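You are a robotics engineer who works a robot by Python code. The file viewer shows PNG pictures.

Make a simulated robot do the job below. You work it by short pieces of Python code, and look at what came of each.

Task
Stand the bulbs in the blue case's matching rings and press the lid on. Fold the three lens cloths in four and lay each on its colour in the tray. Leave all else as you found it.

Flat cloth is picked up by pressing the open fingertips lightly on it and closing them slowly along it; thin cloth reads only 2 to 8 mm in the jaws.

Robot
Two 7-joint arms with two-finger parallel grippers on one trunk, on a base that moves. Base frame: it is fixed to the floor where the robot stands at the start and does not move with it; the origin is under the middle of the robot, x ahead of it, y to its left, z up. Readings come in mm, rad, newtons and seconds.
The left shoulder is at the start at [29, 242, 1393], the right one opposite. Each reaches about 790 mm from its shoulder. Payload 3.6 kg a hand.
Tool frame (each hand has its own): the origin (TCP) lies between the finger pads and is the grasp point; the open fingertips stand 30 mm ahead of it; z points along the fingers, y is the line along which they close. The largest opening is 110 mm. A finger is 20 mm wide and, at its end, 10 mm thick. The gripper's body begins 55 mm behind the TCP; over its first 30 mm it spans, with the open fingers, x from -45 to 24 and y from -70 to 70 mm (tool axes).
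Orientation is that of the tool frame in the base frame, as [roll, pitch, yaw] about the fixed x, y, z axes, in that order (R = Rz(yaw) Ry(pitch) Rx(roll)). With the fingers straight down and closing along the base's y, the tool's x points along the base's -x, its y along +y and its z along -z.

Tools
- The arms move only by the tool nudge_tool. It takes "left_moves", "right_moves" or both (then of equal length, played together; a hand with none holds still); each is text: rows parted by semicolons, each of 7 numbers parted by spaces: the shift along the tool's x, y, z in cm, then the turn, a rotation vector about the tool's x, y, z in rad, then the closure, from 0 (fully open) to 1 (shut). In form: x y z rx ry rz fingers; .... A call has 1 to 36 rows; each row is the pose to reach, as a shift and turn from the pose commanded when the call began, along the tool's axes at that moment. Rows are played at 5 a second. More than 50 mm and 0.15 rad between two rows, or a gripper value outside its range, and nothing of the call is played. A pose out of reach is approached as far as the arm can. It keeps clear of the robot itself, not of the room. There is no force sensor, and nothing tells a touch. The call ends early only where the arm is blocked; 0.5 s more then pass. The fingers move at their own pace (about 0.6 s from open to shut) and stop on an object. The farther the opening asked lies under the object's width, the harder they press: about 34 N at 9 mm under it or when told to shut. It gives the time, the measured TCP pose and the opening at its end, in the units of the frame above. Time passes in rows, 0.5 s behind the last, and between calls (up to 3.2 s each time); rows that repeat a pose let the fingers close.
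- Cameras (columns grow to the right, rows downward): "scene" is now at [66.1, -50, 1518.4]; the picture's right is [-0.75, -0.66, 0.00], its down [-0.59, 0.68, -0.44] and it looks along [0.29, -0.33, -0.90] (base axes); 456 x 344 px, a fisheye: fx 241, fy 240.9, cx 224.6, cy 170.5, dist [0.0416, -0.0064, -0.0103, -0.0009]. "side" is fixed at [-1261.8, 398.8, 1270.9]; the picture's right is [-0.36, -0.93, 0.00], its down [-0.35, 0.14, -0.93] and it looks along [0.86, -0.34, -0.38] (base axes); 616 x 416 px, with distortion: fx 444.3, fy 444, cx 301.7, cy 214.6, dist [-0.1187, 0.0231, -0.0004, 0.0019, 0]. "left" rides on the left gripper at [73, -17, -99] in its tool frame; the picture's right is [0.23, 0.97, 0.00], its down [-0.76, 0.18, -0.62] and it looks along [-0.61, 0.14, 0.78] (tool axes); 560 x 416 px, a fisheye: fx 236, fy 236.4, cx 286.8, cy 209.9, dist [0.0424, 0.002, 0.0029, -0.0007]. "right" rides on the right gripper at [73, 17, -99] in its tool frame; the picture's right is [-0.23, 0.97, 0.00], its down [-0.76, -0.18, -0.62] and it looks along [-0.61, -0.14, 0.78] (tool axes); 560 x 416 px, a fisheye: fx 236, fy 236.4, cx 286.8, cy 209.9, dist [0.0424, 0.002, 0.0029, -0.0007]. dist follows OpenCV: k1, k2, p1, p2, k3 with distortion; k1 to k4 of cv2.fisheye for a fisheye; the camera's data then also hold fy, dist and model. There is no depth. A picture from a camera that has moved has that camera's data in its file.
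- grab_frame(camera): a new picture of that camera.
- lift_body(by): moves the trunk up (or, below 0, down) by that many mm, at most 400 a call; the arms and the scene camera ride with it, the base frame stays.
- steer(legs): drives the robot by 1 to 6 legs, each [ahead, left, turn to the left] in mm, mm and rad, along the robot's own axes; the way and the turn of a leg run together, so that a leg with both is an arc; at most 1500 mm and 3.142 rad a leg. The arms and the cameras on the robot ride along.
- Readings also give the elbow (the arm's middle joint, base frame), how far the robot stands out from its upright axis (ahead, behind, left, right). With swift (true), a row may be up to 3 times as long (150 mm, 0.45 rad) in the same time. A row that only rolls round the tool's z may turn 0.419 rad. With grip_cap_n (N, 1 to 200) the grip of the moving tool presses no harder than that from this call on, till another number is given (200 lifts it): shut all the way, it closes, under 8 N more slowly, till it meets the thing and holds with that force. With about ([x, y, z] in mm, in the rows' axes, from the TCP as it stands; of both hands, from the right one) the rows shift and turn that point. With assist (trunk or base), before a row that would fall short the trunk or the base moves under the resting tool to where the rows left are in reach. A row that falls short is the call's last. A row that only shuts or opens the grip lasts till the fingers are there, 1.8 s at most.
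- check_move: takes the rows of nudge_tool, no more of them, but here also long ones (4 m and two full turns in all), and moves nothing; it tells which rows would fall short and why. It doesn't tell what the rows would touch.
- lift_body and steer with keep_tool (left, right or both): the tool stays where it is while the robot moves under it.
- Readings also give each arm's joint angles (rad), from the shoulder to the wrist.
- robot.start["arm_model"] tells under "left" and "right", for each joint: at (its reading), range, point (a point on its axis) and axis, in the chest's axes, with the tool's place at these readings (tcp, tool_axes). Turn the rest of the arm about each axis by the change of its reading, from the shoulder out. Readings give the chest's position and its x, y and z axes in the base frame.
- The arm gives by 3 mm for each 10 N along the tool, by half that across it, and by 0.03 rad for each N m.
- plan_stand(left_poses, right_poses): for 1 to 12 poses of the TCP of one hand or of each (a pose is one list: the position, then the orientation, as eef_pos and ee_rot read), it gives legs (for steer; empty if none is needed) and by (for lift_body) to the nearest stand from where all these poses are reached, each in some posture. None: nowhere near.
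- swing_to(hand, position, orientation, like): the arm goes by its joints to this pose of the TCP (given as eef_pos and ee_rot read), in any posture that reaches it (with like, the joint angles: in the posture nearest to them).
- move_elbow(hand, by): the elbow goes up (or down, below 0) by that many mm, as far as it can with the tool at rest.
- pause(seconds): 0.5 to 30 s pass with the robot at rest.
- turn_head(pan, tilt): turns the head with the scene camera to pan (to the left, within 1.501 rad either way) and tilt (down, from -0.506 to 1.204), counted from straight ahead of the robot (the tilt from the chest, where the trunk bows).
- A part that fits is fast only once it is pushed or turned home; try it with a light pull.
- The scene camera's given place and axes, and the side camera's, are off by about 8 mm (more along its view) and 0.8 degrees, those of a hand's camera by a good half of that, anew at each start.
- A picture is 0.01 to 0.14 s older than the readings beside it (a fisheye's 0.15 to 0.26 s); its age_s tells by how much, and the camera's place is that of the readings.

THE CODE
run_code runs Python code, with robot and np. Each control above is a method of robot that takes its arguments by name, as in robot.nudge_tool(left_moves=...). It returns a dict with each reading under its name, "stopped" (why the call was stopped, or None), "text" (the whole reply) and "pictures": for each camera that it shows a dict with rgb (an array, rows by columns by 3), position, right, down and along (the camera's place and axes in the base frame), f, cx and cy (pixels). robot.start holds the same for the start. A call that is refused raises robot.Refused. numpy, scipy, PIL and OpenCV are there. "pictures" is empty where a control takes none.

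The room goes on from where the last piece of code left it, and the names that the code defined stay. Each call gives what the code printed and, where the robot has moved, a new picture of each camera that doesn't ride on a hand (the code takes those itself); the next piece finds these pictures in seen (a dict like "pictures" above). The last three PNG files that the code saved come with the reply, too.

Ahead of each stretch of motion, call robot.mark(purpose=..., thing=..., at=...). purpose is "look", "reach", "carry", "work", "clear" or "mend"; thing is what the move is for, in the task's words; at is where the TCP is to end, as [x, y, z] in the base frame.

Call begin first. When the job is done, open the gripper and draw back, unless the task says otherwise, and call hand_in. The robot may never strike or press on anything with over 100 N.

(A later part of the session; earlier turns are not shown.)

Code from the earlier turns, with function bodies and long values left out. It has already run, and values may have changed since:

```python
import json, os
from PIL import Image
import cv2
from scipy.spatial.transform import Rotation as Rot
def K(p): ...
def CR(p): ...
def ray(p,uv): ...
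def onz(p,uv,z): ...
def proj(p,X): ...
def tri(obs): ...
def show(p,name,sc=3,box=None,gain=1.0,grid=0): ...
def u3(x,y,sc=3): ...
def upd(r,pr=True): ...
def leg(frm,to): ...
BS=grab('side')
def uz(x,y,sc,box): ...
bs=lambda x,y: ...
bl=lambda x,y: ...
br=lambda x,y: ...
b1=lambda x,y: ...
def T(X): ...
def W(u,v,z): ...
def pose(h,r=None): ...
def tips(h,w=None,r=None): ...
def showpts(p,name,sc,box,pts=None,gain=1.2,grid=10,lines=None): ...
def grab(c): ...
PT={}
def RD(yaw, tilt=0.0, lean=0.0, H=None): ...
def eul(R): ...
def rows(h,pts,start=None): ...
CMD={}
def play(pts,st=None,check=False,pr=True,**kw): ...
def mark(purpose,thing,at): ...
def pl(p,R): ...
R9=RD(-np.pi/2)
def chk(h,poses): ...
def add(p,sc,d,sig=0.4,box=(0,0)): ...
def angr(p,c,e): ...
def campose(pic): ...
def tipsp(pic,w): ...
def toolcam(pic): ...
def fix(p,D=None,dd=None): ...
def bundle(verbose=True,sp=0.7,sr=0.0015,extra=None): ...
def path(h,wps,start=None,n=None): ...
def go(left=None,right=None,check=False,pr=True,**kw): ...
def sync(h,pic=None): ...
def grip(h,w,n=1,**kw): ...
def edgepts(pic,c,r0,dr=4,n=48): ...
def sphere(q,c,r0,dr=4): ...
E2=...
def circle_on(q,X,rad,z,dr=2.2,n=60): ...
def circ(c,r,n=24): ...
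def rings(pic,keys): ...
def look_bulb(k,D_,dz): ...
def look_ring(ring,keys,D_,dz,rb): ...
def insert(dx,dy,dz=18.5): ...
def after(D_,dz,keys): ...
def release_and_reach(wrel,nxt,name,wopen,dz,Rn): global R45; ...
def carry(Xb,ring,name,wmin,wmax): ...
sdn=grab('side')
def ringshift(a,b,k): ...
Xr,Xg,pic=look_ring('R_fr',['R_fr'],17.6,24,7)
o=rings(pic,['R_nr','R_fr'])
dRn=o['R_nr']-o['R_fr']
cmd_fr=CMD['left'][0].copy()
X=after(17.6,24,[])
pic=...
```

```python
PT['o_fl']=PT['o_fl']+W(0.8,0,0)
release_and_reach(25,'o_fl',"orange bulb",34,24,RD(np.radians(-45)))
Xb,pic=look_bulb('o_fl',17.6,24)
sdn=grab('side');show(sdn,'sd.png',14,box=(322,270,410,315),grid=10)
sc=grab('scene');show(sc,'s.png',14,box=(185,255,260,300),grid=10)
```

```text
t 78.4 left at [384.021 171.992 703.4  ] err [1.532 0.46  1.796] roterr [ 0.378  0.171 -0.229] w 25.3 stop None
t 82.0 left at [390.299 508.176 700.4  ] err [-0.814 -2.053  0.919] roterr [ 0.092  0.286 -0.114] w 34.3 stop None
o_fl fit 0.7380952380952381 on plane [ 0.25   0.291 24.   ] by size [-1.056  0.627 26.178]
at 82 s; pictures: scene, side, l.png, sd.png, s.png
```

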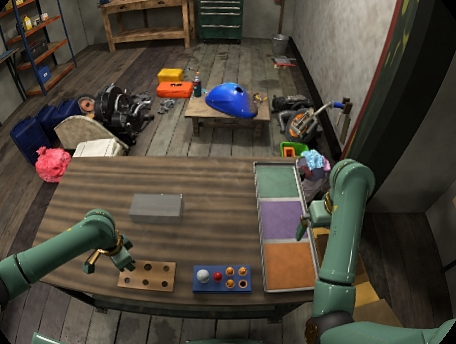

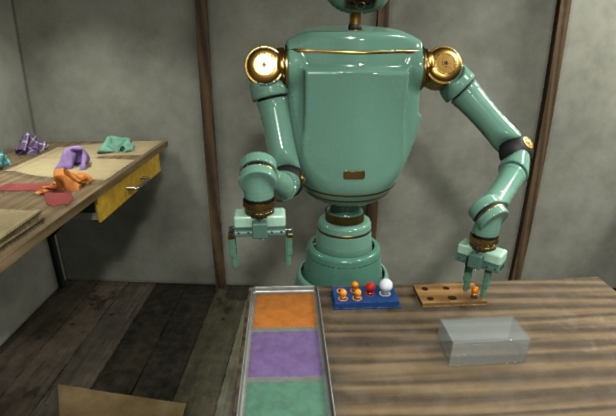

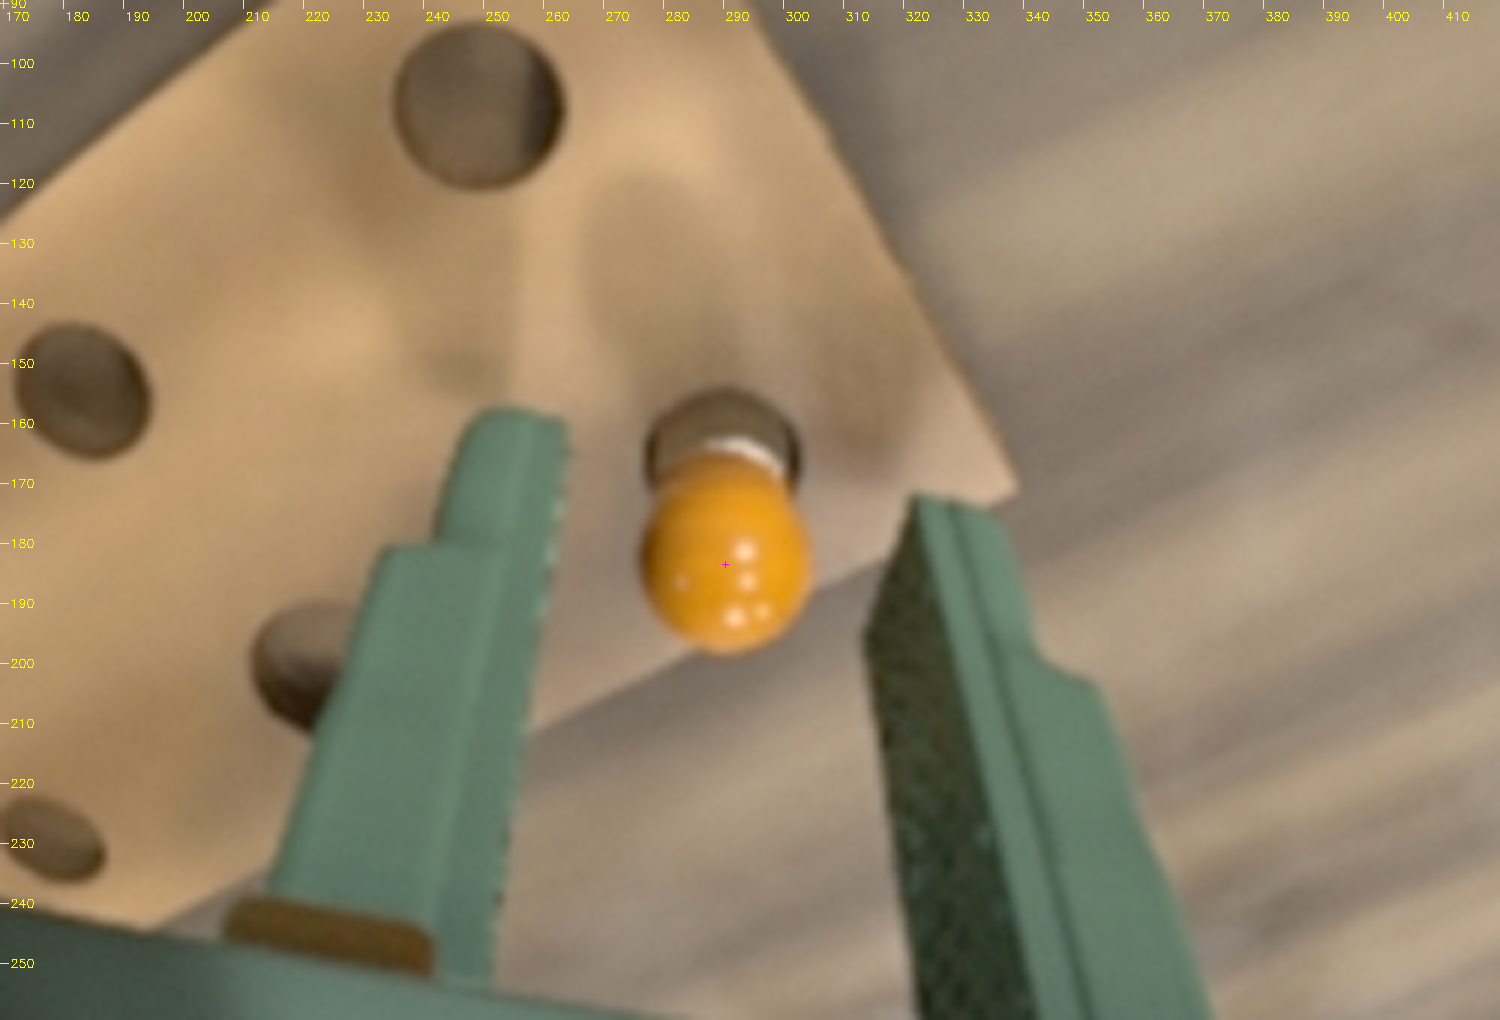

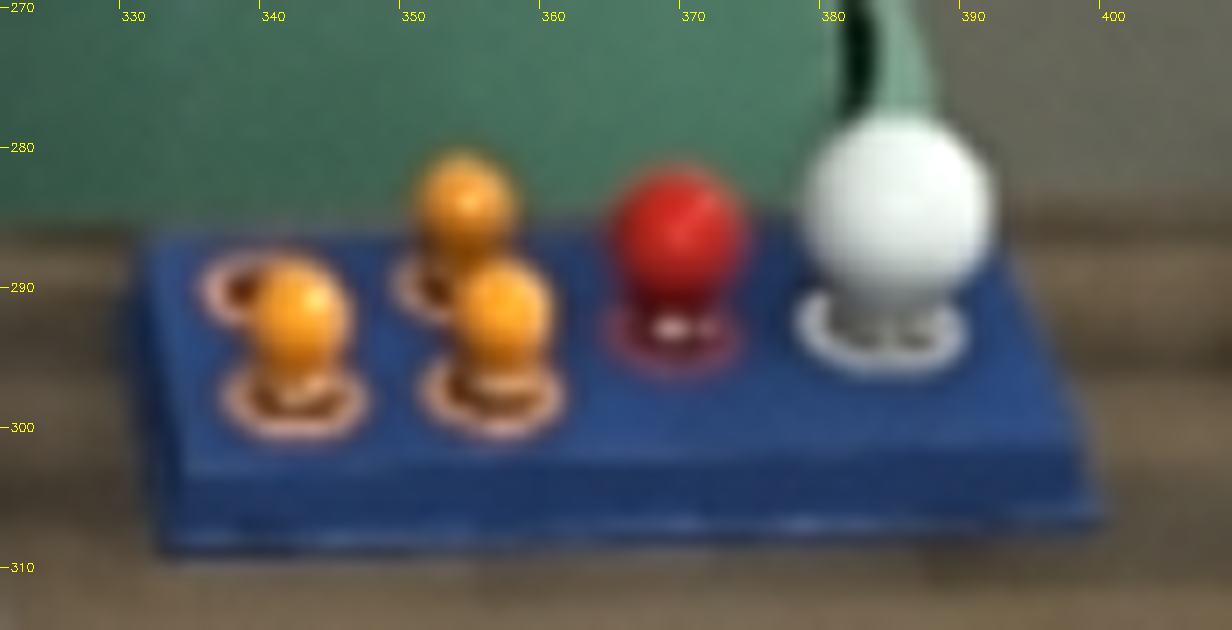

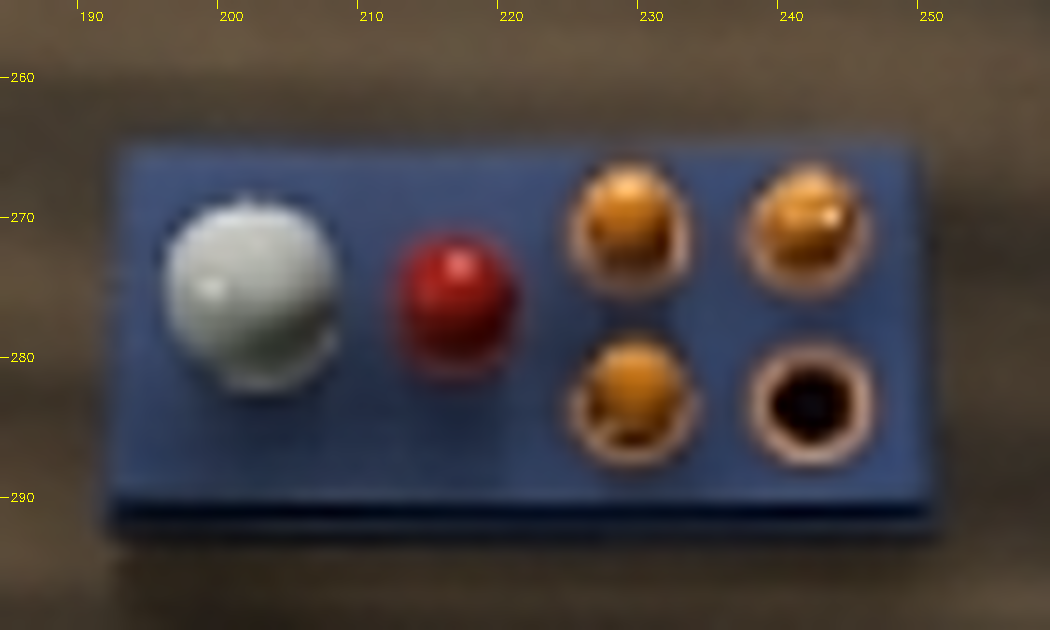

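```python
PT['R_nr']=o['R_nr'].copy(); PT['R_fr']=o['R_fr'].copy()
OFF=cmd_fr-PT['R_fr']+W(-0.3,0,0); OFF[2]=0; print(T(OFF))
pk=carry(np.array([0,0]),'R_nr',"orange bulb",14,20)
Xr,Xg,pic=look_ring('R_nr',['R_nr'],17.6,24.5,7)
```

```text
[-0.135  2.869  0.   ]
t 83.5 left at [390.297 508.493 700.5  ] err [-0.815 -1.737  1.019] roterr [ 0.149  0.286 -0.114] w 16.5 stop None
t 87.8 left at [347.57  169.887 720.8  ] err [ 1.377 -1.382  0.319] roterr [ 0.149  0.286 -0.114] w 16.3 stop None
   R_nr [0.718 0.938 0.   ] 12.46 0.77
ring in tool [-0.034 -0.182 62.519] globe [ 1.804 -0.413 24.5  ] 0.43333333333333335
at 88 s; pictures: scene, side, l.png
```

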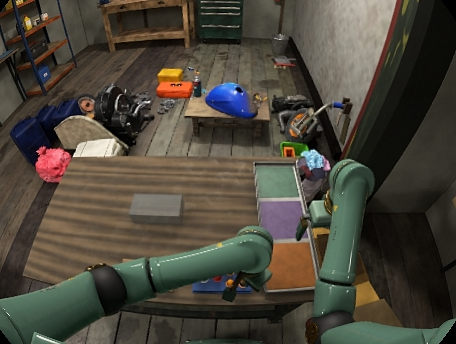

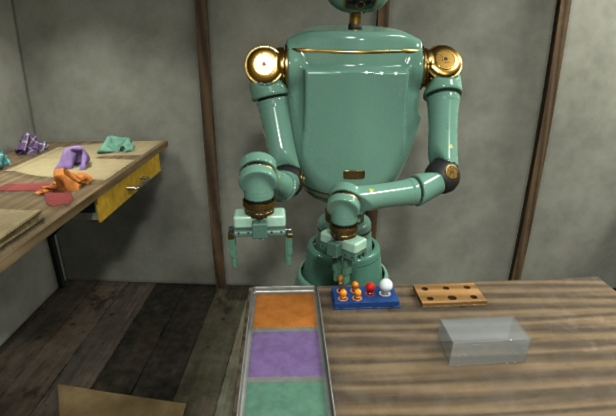

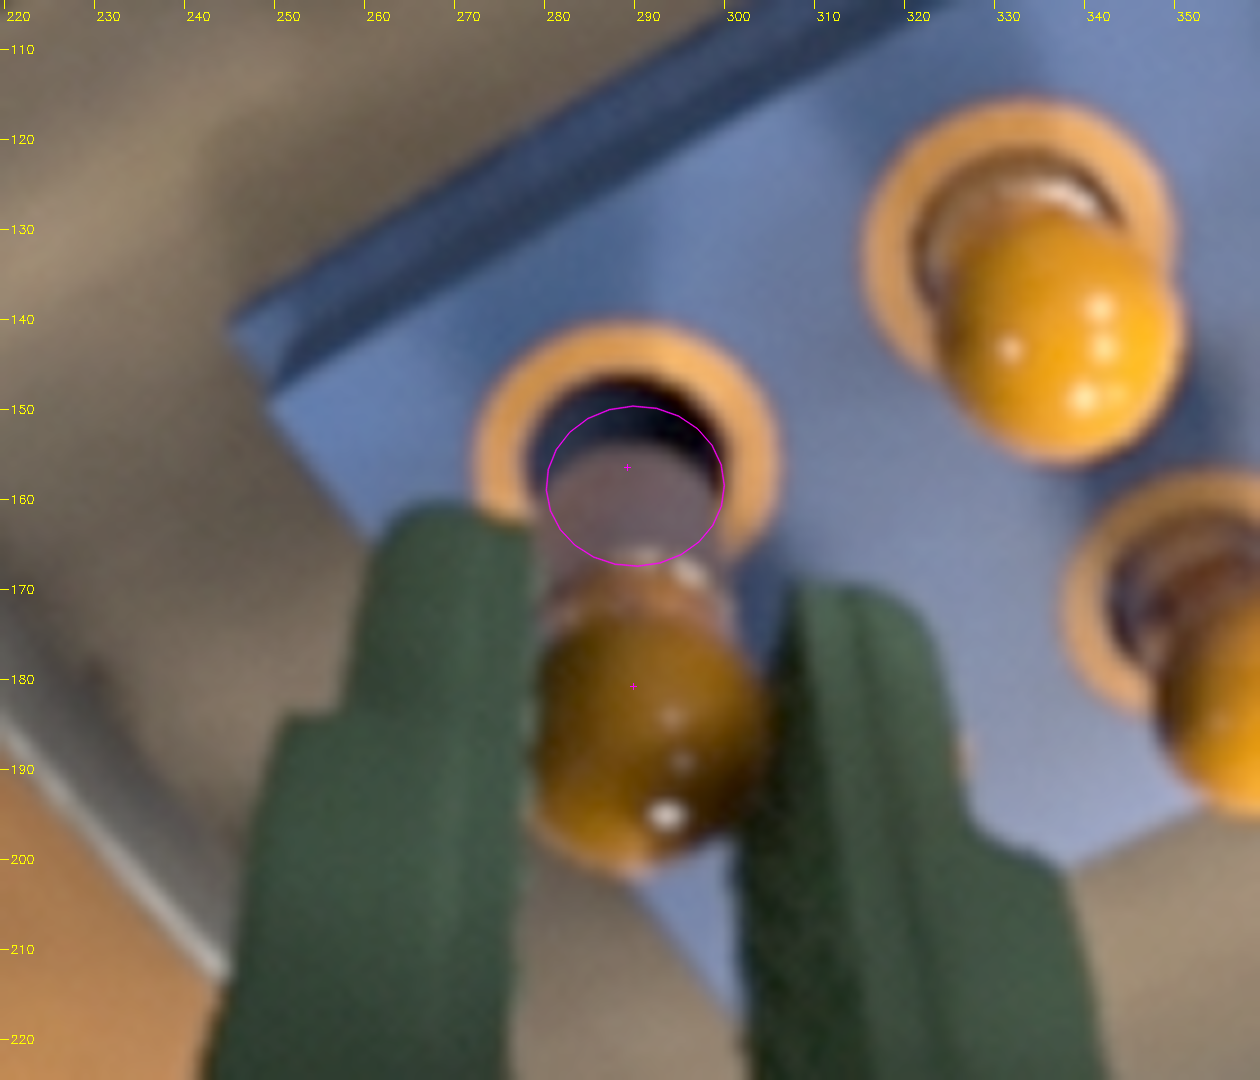

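```python
insert(0.9,0.1)
X=after(17.6,24.5,[])
```

```text
t 89.4 left at [346.27  170.608 702.2  ] err [ 0.643 -1.368  0.219] roterr [ 0.092  0.401 -0.114] w 16.3 stop None
globe [-0.958  0.568 24.5  ] 0.5882352941176471
at 89 s; pictures: scene, side, l.png, sd.png
```

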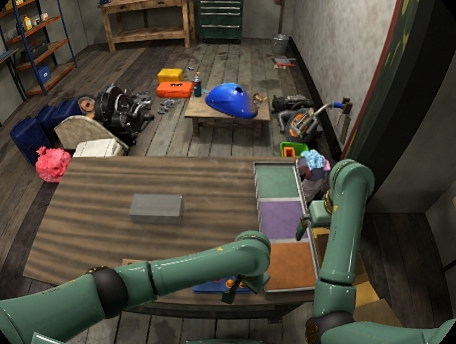

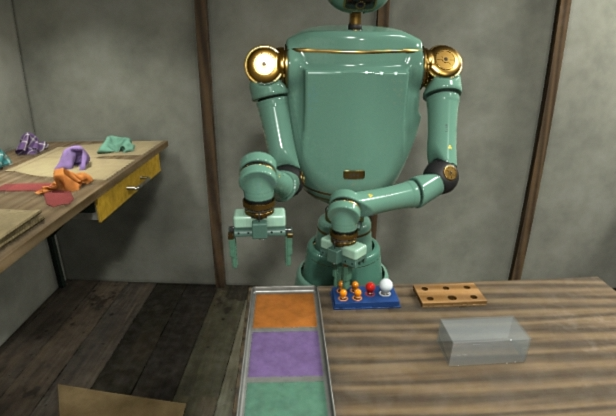

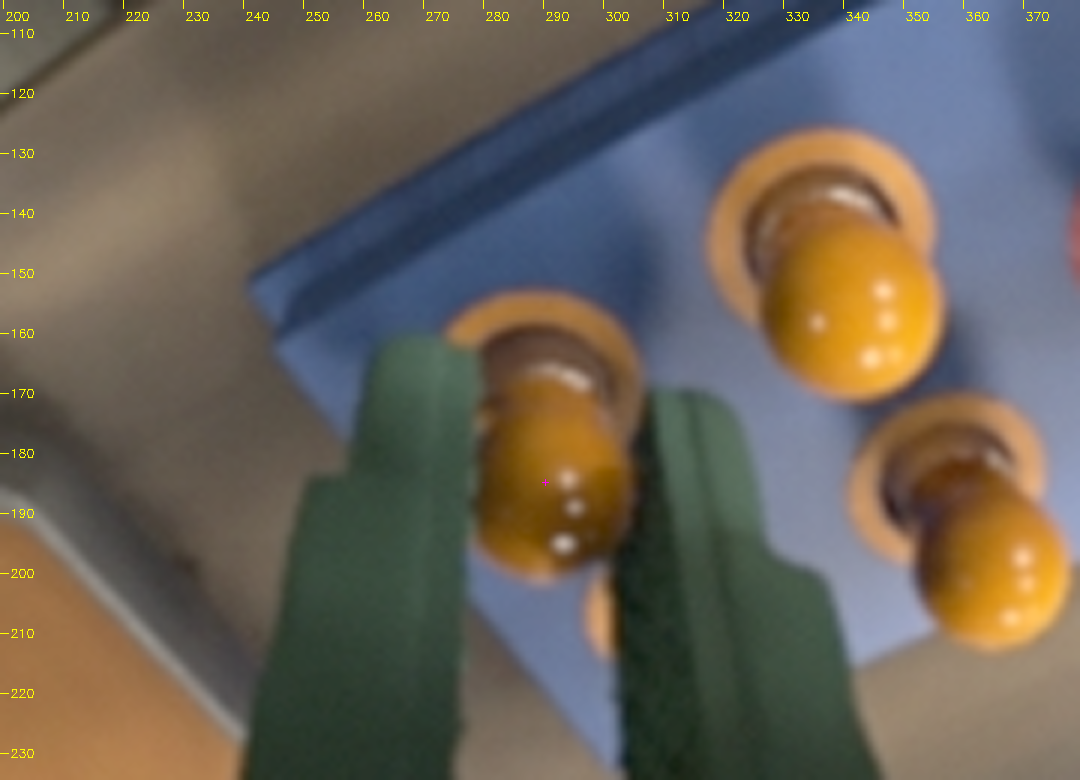

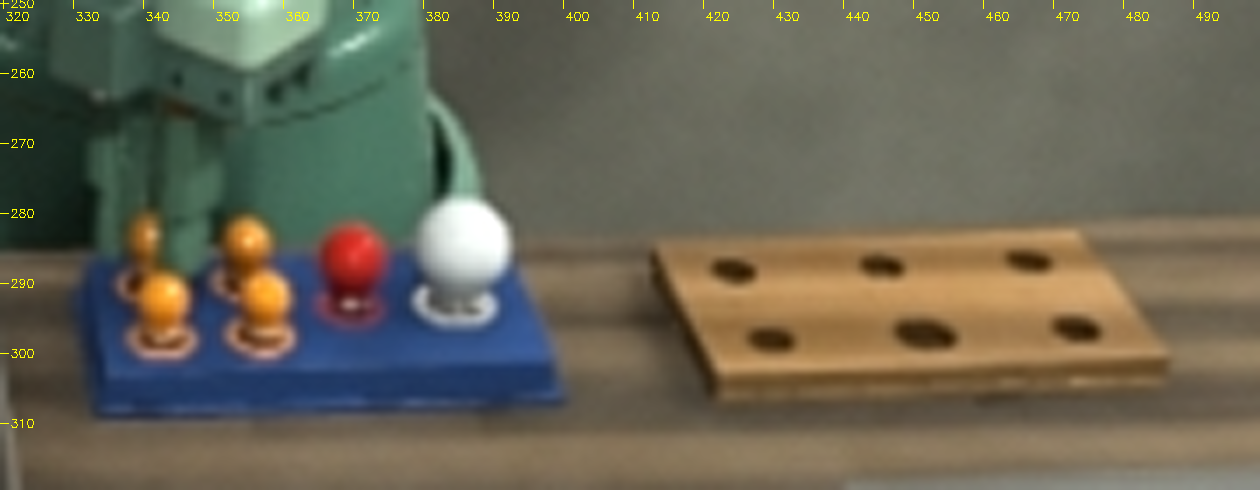

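```python
p=CMD['left'][0]-[0,0,1.0]; Ro=CMD['left'][1]
mark("clear","orange bulb",W(385,240,780))
play({'left':[(p,Ro,0),(p,Ro,25)]},{'left':CMD['left']})
go(left=[dict(p=p+[0,0,22],v=16),dict(p=p+[0,0,48],v=25),dict(p=W(385,240,780),v=22,w=110,R=R9),dict(t=1.5)])
F1=grab('left'); show(F1,'l.png',4,box=(130,0,530,260),gain=1.3,grid=10)
```

```text
t 89.9 left at [346.396 170.545 701.8  ] err [ 0.77  -1.431  0.819] roterr [ 0.149  0.401 -0.115] w 25.5 stop None
t 92.6 left at [384.839 238.152 780.1  ] err [-0.161 -1.848  0.1  ] roterr [ 0.206 -0.229  0.093] w 109.5 stop None
at 93 s; pictures: scene, side, l.png
```

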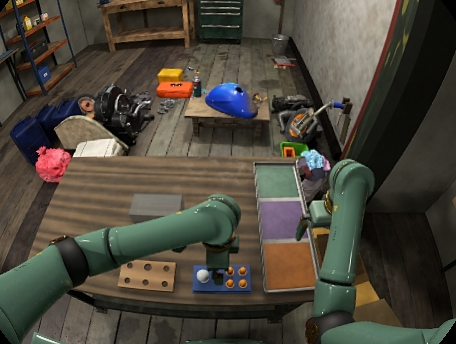

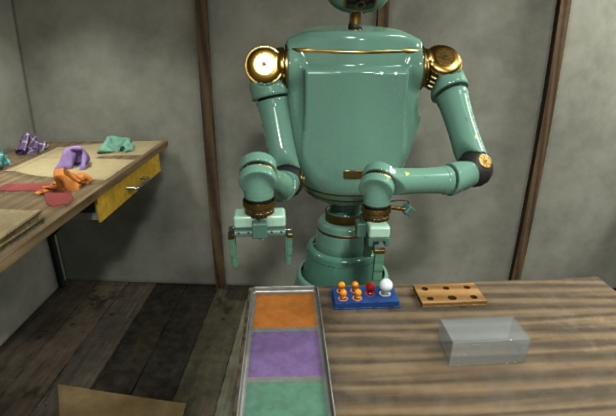

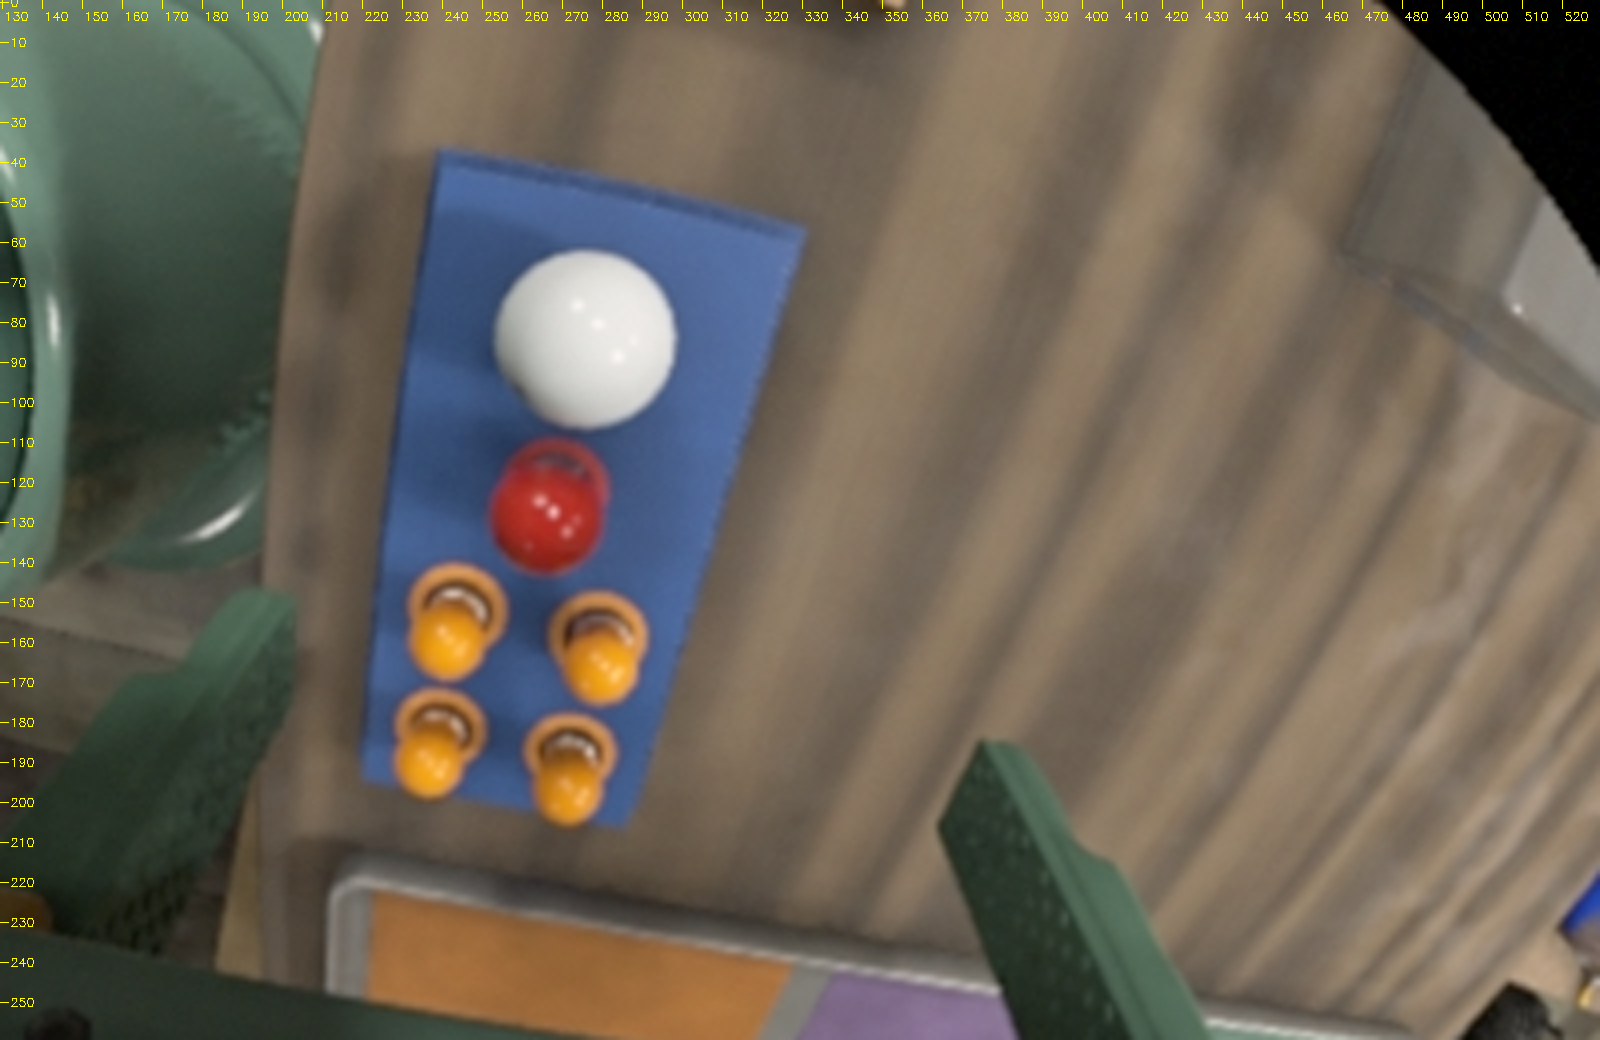

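```python
def ortho(pic,u0,u1,v0,v1,z,sc,name=None,gain=1.3,grid=10,pts=None,lines=None,fr=None):
    q=fix(pic); Wf=fr or W
    us=u1-(np.arange(int((u1-u0)*sc))+.5)/sc; vs=v1-(np.arange(int((v1-v0)*sc))+.5)/sc
    VV,UU=np.meshgrid(vs,us); o=Wf(0,0,z); eu=Wf(1,0,z)-o; ev=Wf(0,1,z)-o
    X=o+UU.reshape(-1,1)*eu+VV.reshape(-1,1)*ev
    uv=proj(q,X).astype(np.float32).reshape(len(us),len(vs),2)
    im=cv2.remap(q['rgb'],uv[...,0],uv[...,1],cv2.INTER_CUBIC)
    raw=im.copy()
    im=np.clip(255*(im/255.)**(1/gain),0,255).astype(np.uint8)
    if grid:
        for u in range(int(np.ceil(u0/grid))*grid,int(u1),grid):
            Y=int((u1-u)*sc); cv2.line(im,(0,Y),(8,Y),(255,255,0),1); cv2.putText(im,str(u),(10,Y+4),0,.38,(255,255,0),1)
            for v in range(int(np.ceil(v0/grid))*grid,int(v1),grid): cv2.circle(im,(int((v1-v)*sc),Y),0,(255,255,0),1)
        for v in range(int(np.ceil(v0/grid))*grid,int(v1),grid):
            Xp=int((v1-v)*sc); cv2.line(im,(Xp,0),(Xp,8),(255,255,0),1); cv2.putText(im,str(v),(Xp-10,20),0,.38,(255,255,0),1)
    for a in pts if pts is not None else []: cv2.drawMarker(im,(int((v1-a[1])*sc),int((u1-a[0])*sc)),(255,0,255),cv2.MARKER_CROSS,9,1)
    for L in lines or []:
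        L=np.asarray(L,float); cv2.polylines(im,[np.round(np.c_[(v1-L[:,1])*sc-.5,(u1-L[:,0])*sc-.5]*16).astype(np.int32)],False,(255,0,255),1,cv2.LINE_AA,4)
    if name: Image.fromarray(im).save(name)
    return raw
ortho(F1,305,420,130,325,659.5,7,'a.png'); ortho(E2,305,420,130,325,659.5,7,'b.png')
```

```text
at 93 s; pictures: a.png, b.png
```

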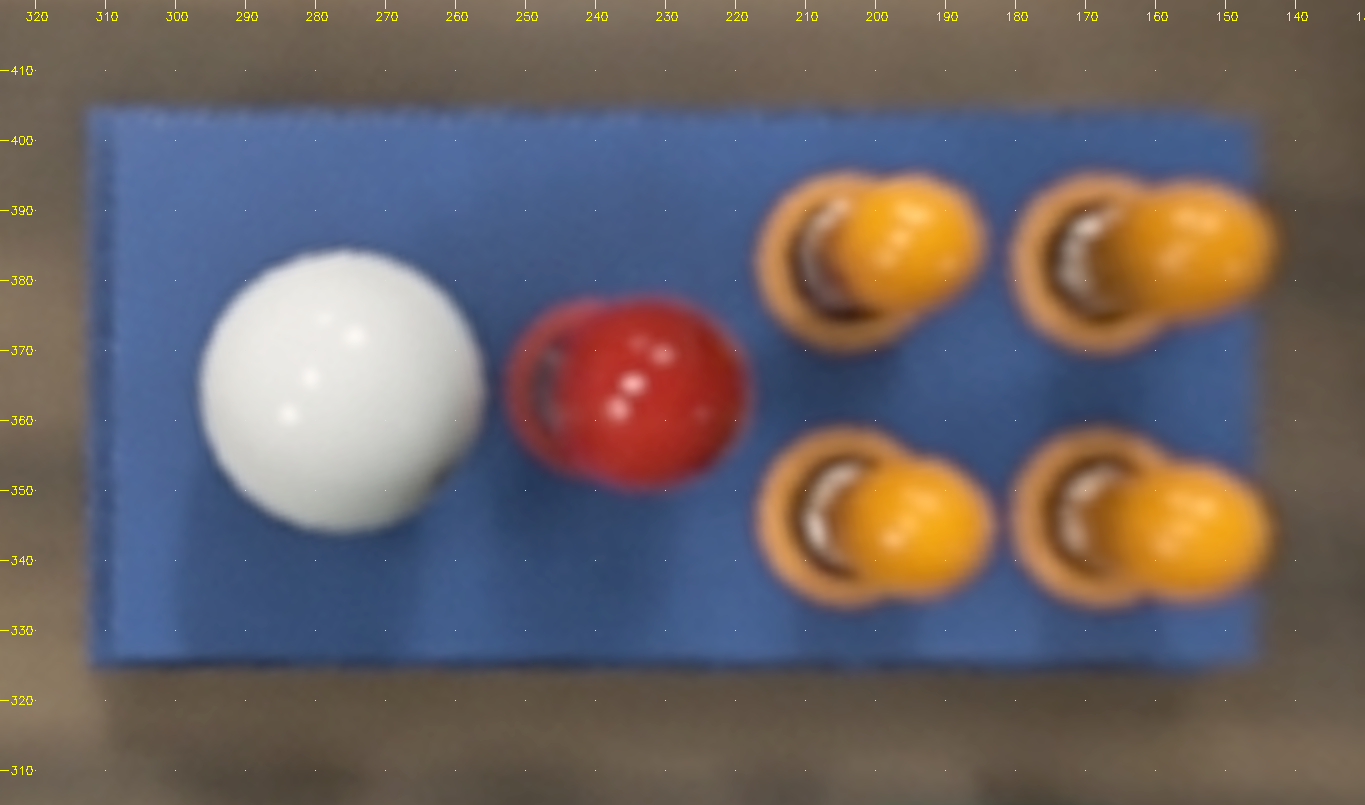

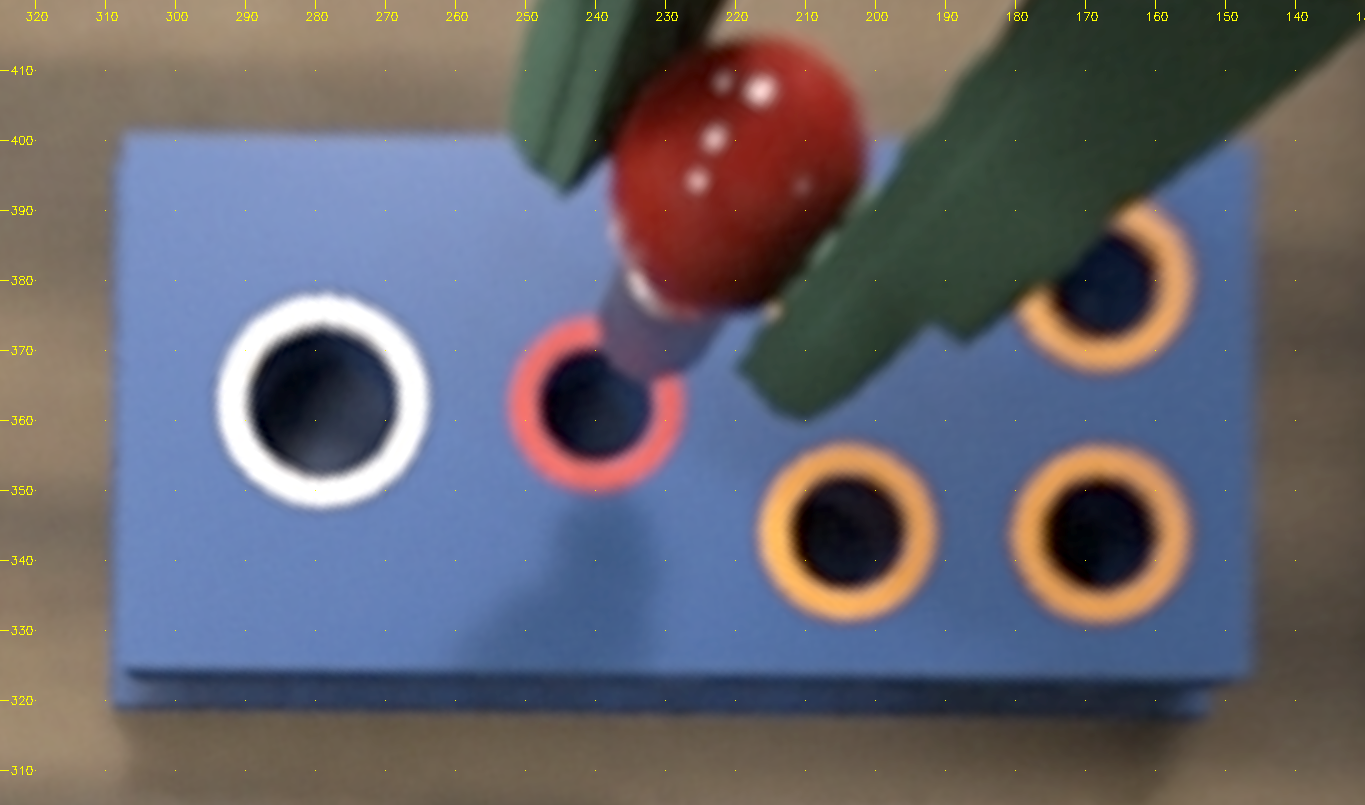

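```python
RL=RD(np.radians(-90.7))
tg=W(584.5,448.5,745)
mark("reach","lid",W(584.5,448.5,700))
go(left=[dict(p=W(575,435,772),R=RL,v=40),dict(p=tg,v=12),dict(t=1.5)])
G1=grab('left'); show(G1,'l.png',4,box=(130,0,530,260),gain=1.3,grid=10)
ortho(G1,525,645,345,550,701.5,7,'a.png')
```

```text
t 95.7 left at [584.438 448.4   745.6  ] err [-0.062 -0.1    0.6  ] roterr [ 0.149 -0.    -0.149] w 109.5 stop None
at 96 s; pictures: scene, side, l.png, a.png
```

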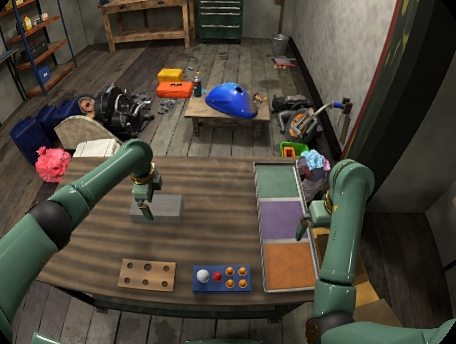

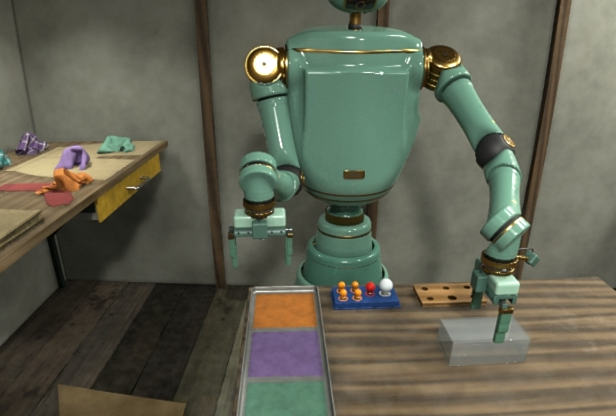

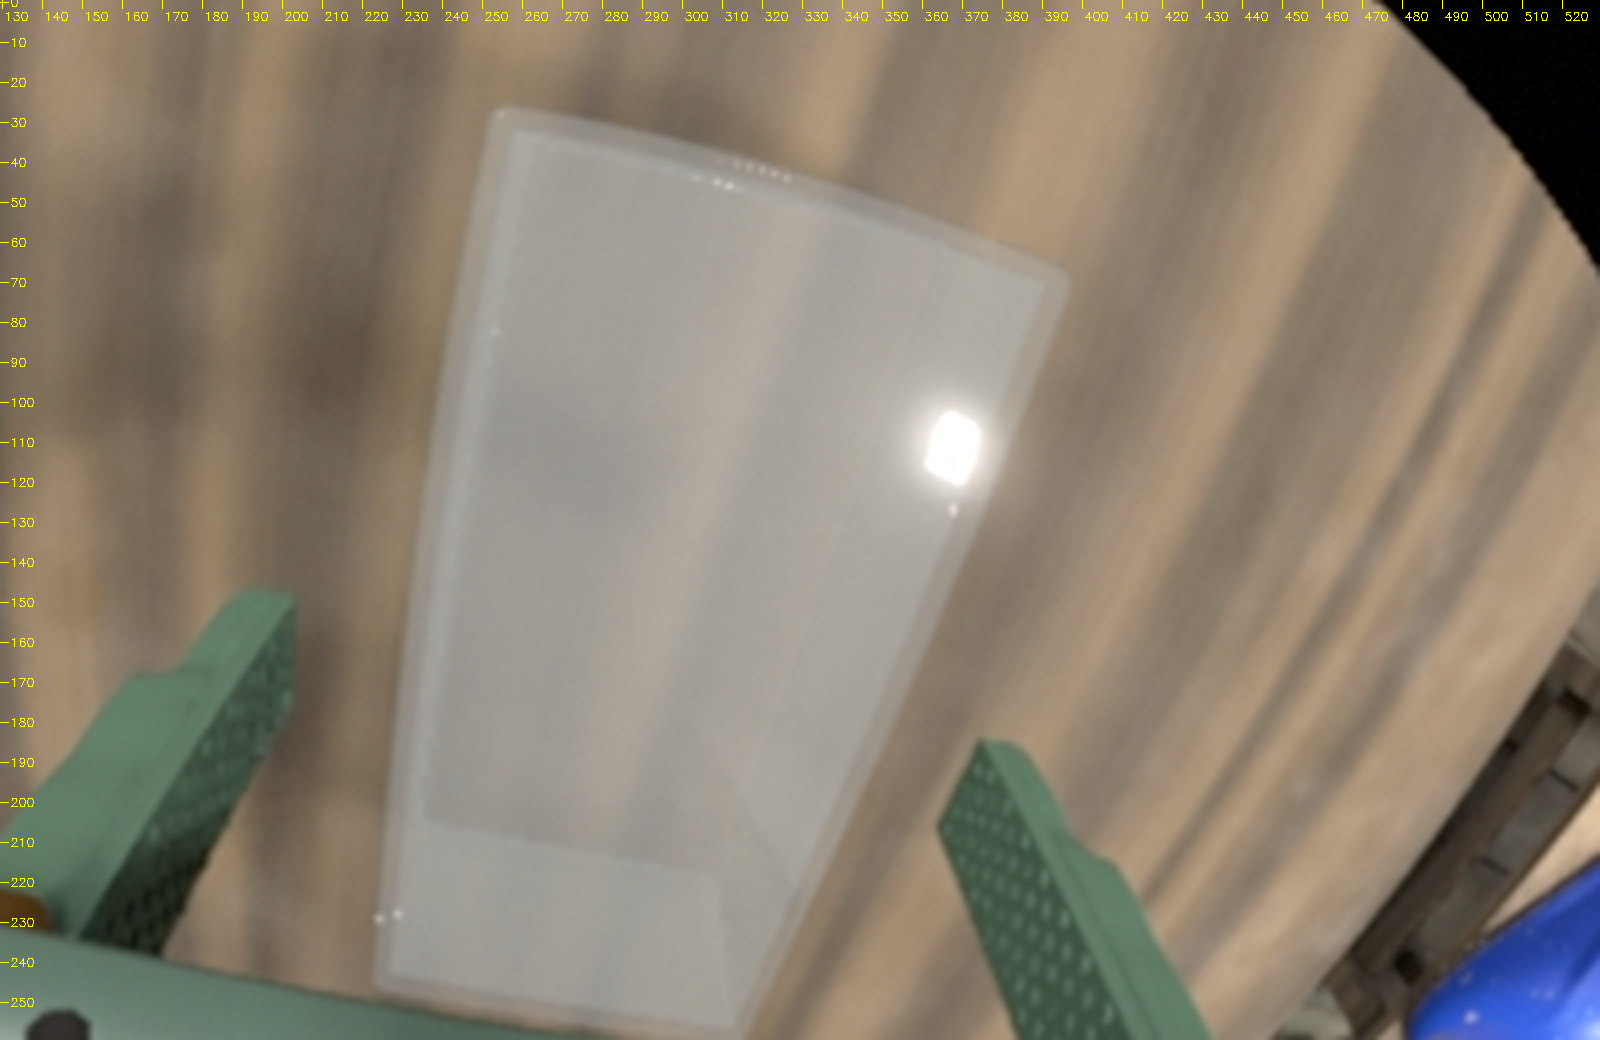

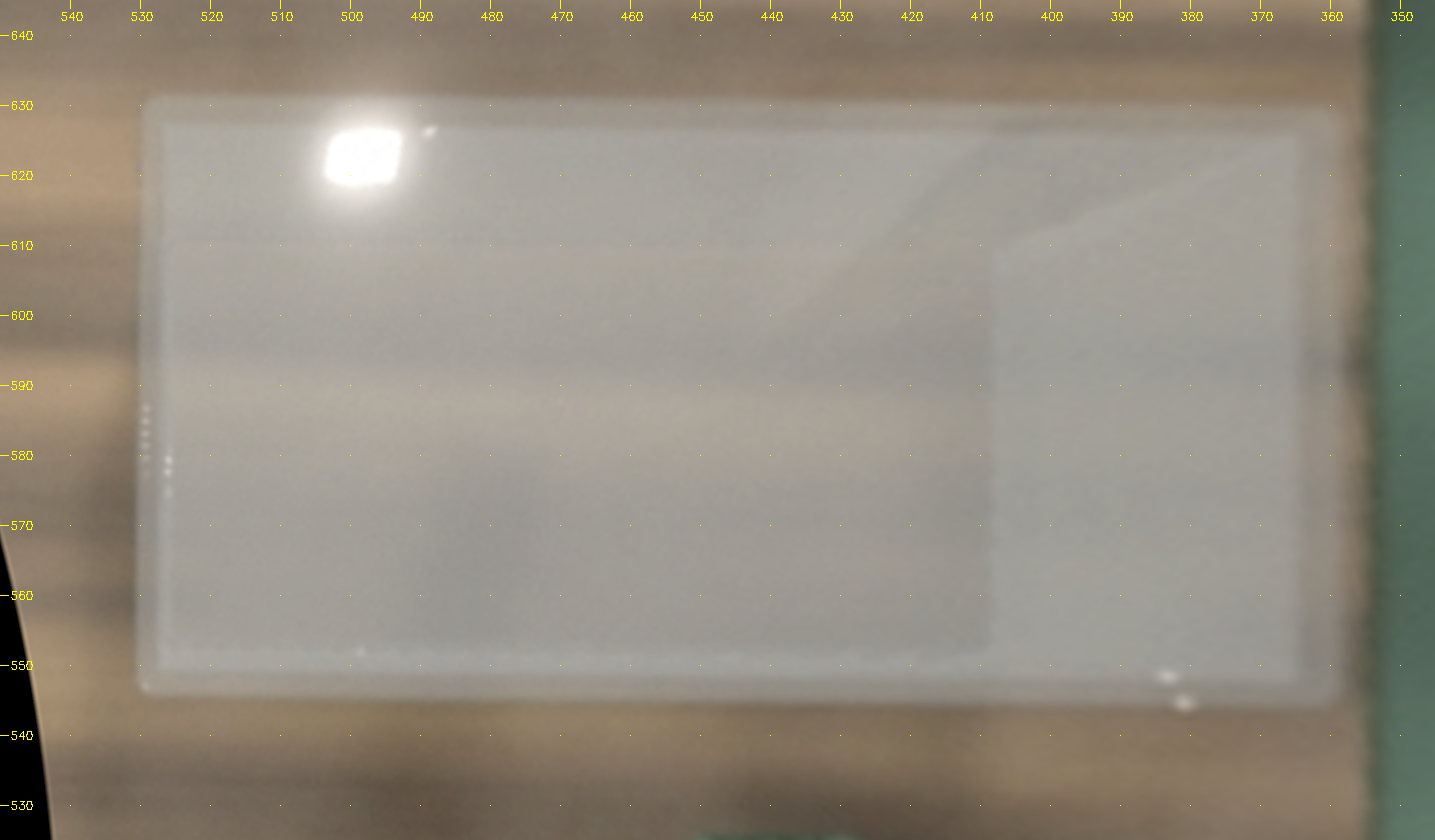

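```python
p,R=campose(G1); d=W(587.6,444.8,0)-p; d[2]=0; print(T(d),np.degrees(Rot.from_matrix(RL.T@R).as_rotvec()))
tg=CMD['left'][0]+d; tg[2]=700
mark("reach","lid",tg)
go(left=[dict(p=tg+[0,0,30],v=12),dict(p=tg,v=12),dict(t=1)])
grip('left',0,grip_cap_n=30)
G2=grab('left'); show(G2,'l.png',3,box=(100,0,560,300),gain=1.3,grid=10)
```

```text
[ 2.684 -3.155  0.   ] [ 0.145  0.018 -0.332]
t 97.1 left at [586.041 443.981 700.7  ] err [-1.143 -1.364  0.7  ] roterr [ 0.263 -0.    -0.149] w 109.5 stop None
t 98.3 left at [587.558 444.178 700.5  ] err [ 0.374 -1.167  0.5  ] roterr [ 0.263  0.057 -0.149] w 85.5 stop None
at 98 s; pictures: scene, side, l.png
```

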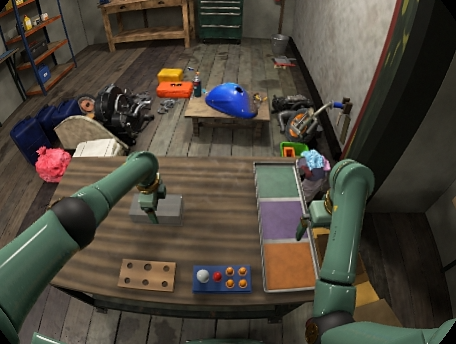

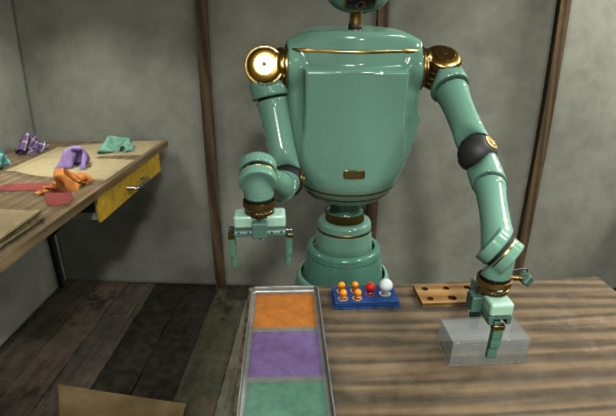

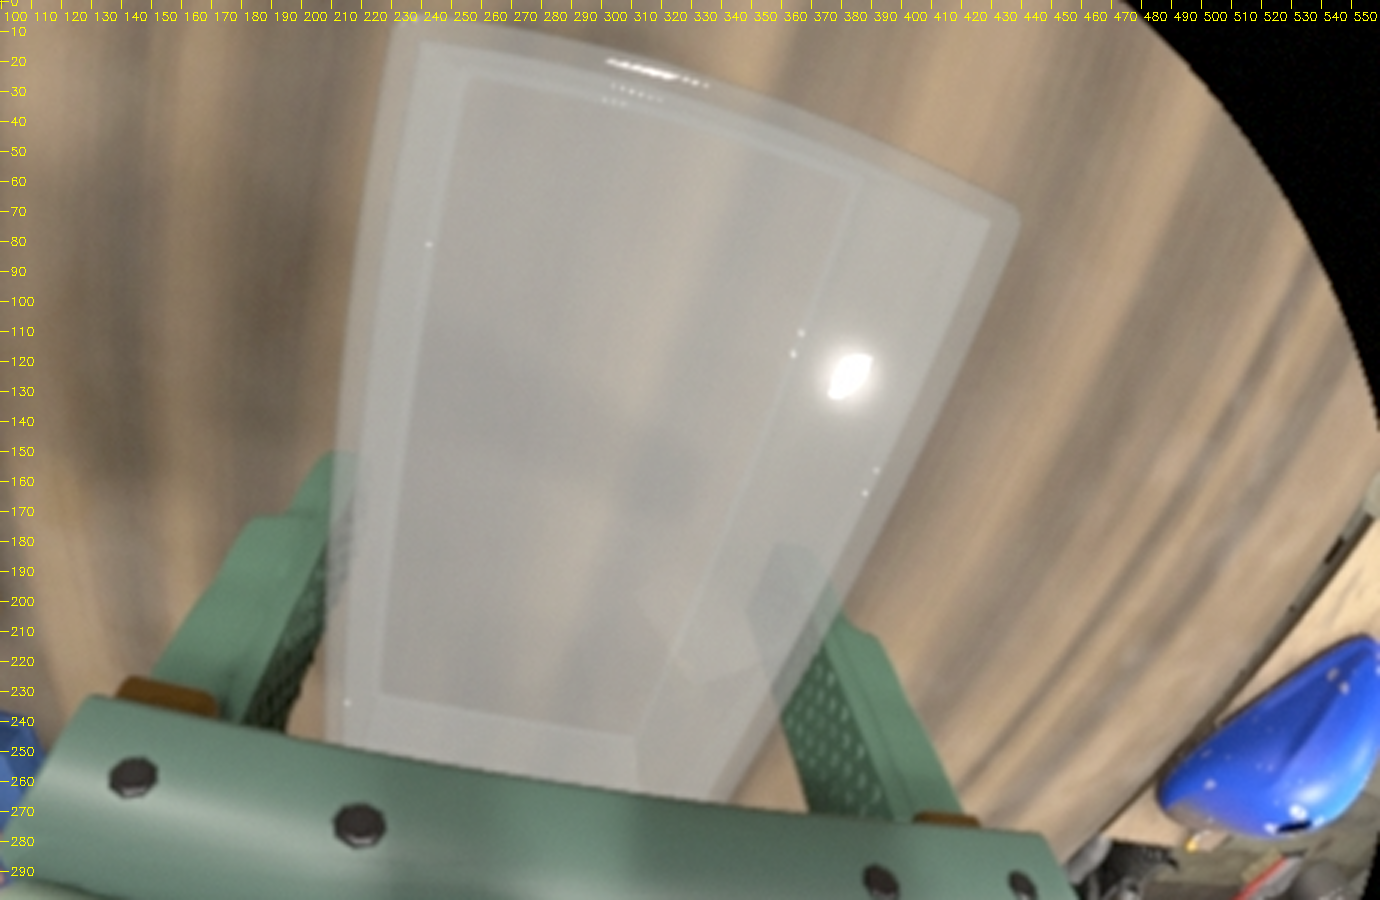

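```python
p0=CMD['left'][0]; RL2=RD(np.radians(-90.3)); hv=W(364.4,229.3,722)
mark("carry","lid",hv-[0,0,19])
go(left=[dict(p=p0+[0,0,25],v=15),dict(p=p0+W(-20,-20,88),v=30),dict(p=hv+[0,0,66],R=RL2,v=38),dict(p=hv+[0,0,50],v=8),dict(p=hv+[0,0,12],v=13),dict(p=hv,v=6),dict(t=1)])
G3=grab('left'); show(G3,'l.png',4,box=(170,0,470,280),gain=1.1,grid=10)
def TW(u,v,z): return np.array([-v,u,z],float)   # tool frame laid out like the table view
def tortho(pic,z,name,sc=7,con=True):
    raw=ortho(toolcam(pic),-55,55,-100,100,z,sc,name,gain=1.0,fr=lambda u,v,z:np.array([v,u,z],float))
    return raw
tortho(G2,56,'a.png'); tortho(G3,62.5,'b.png')
show(grab('side'),'sd.png',12,box=(315,245,415,320),grid=10)
```

```text
t 102.8 left at [365.311 228.475 723.2  ] err [ 0.911 -0.825  1.2  ] roterr [0.263 0.058 0.365] w 85.5 stop None
at 103 s; pictures: scene, side, a.png, b.png, sd.png
```

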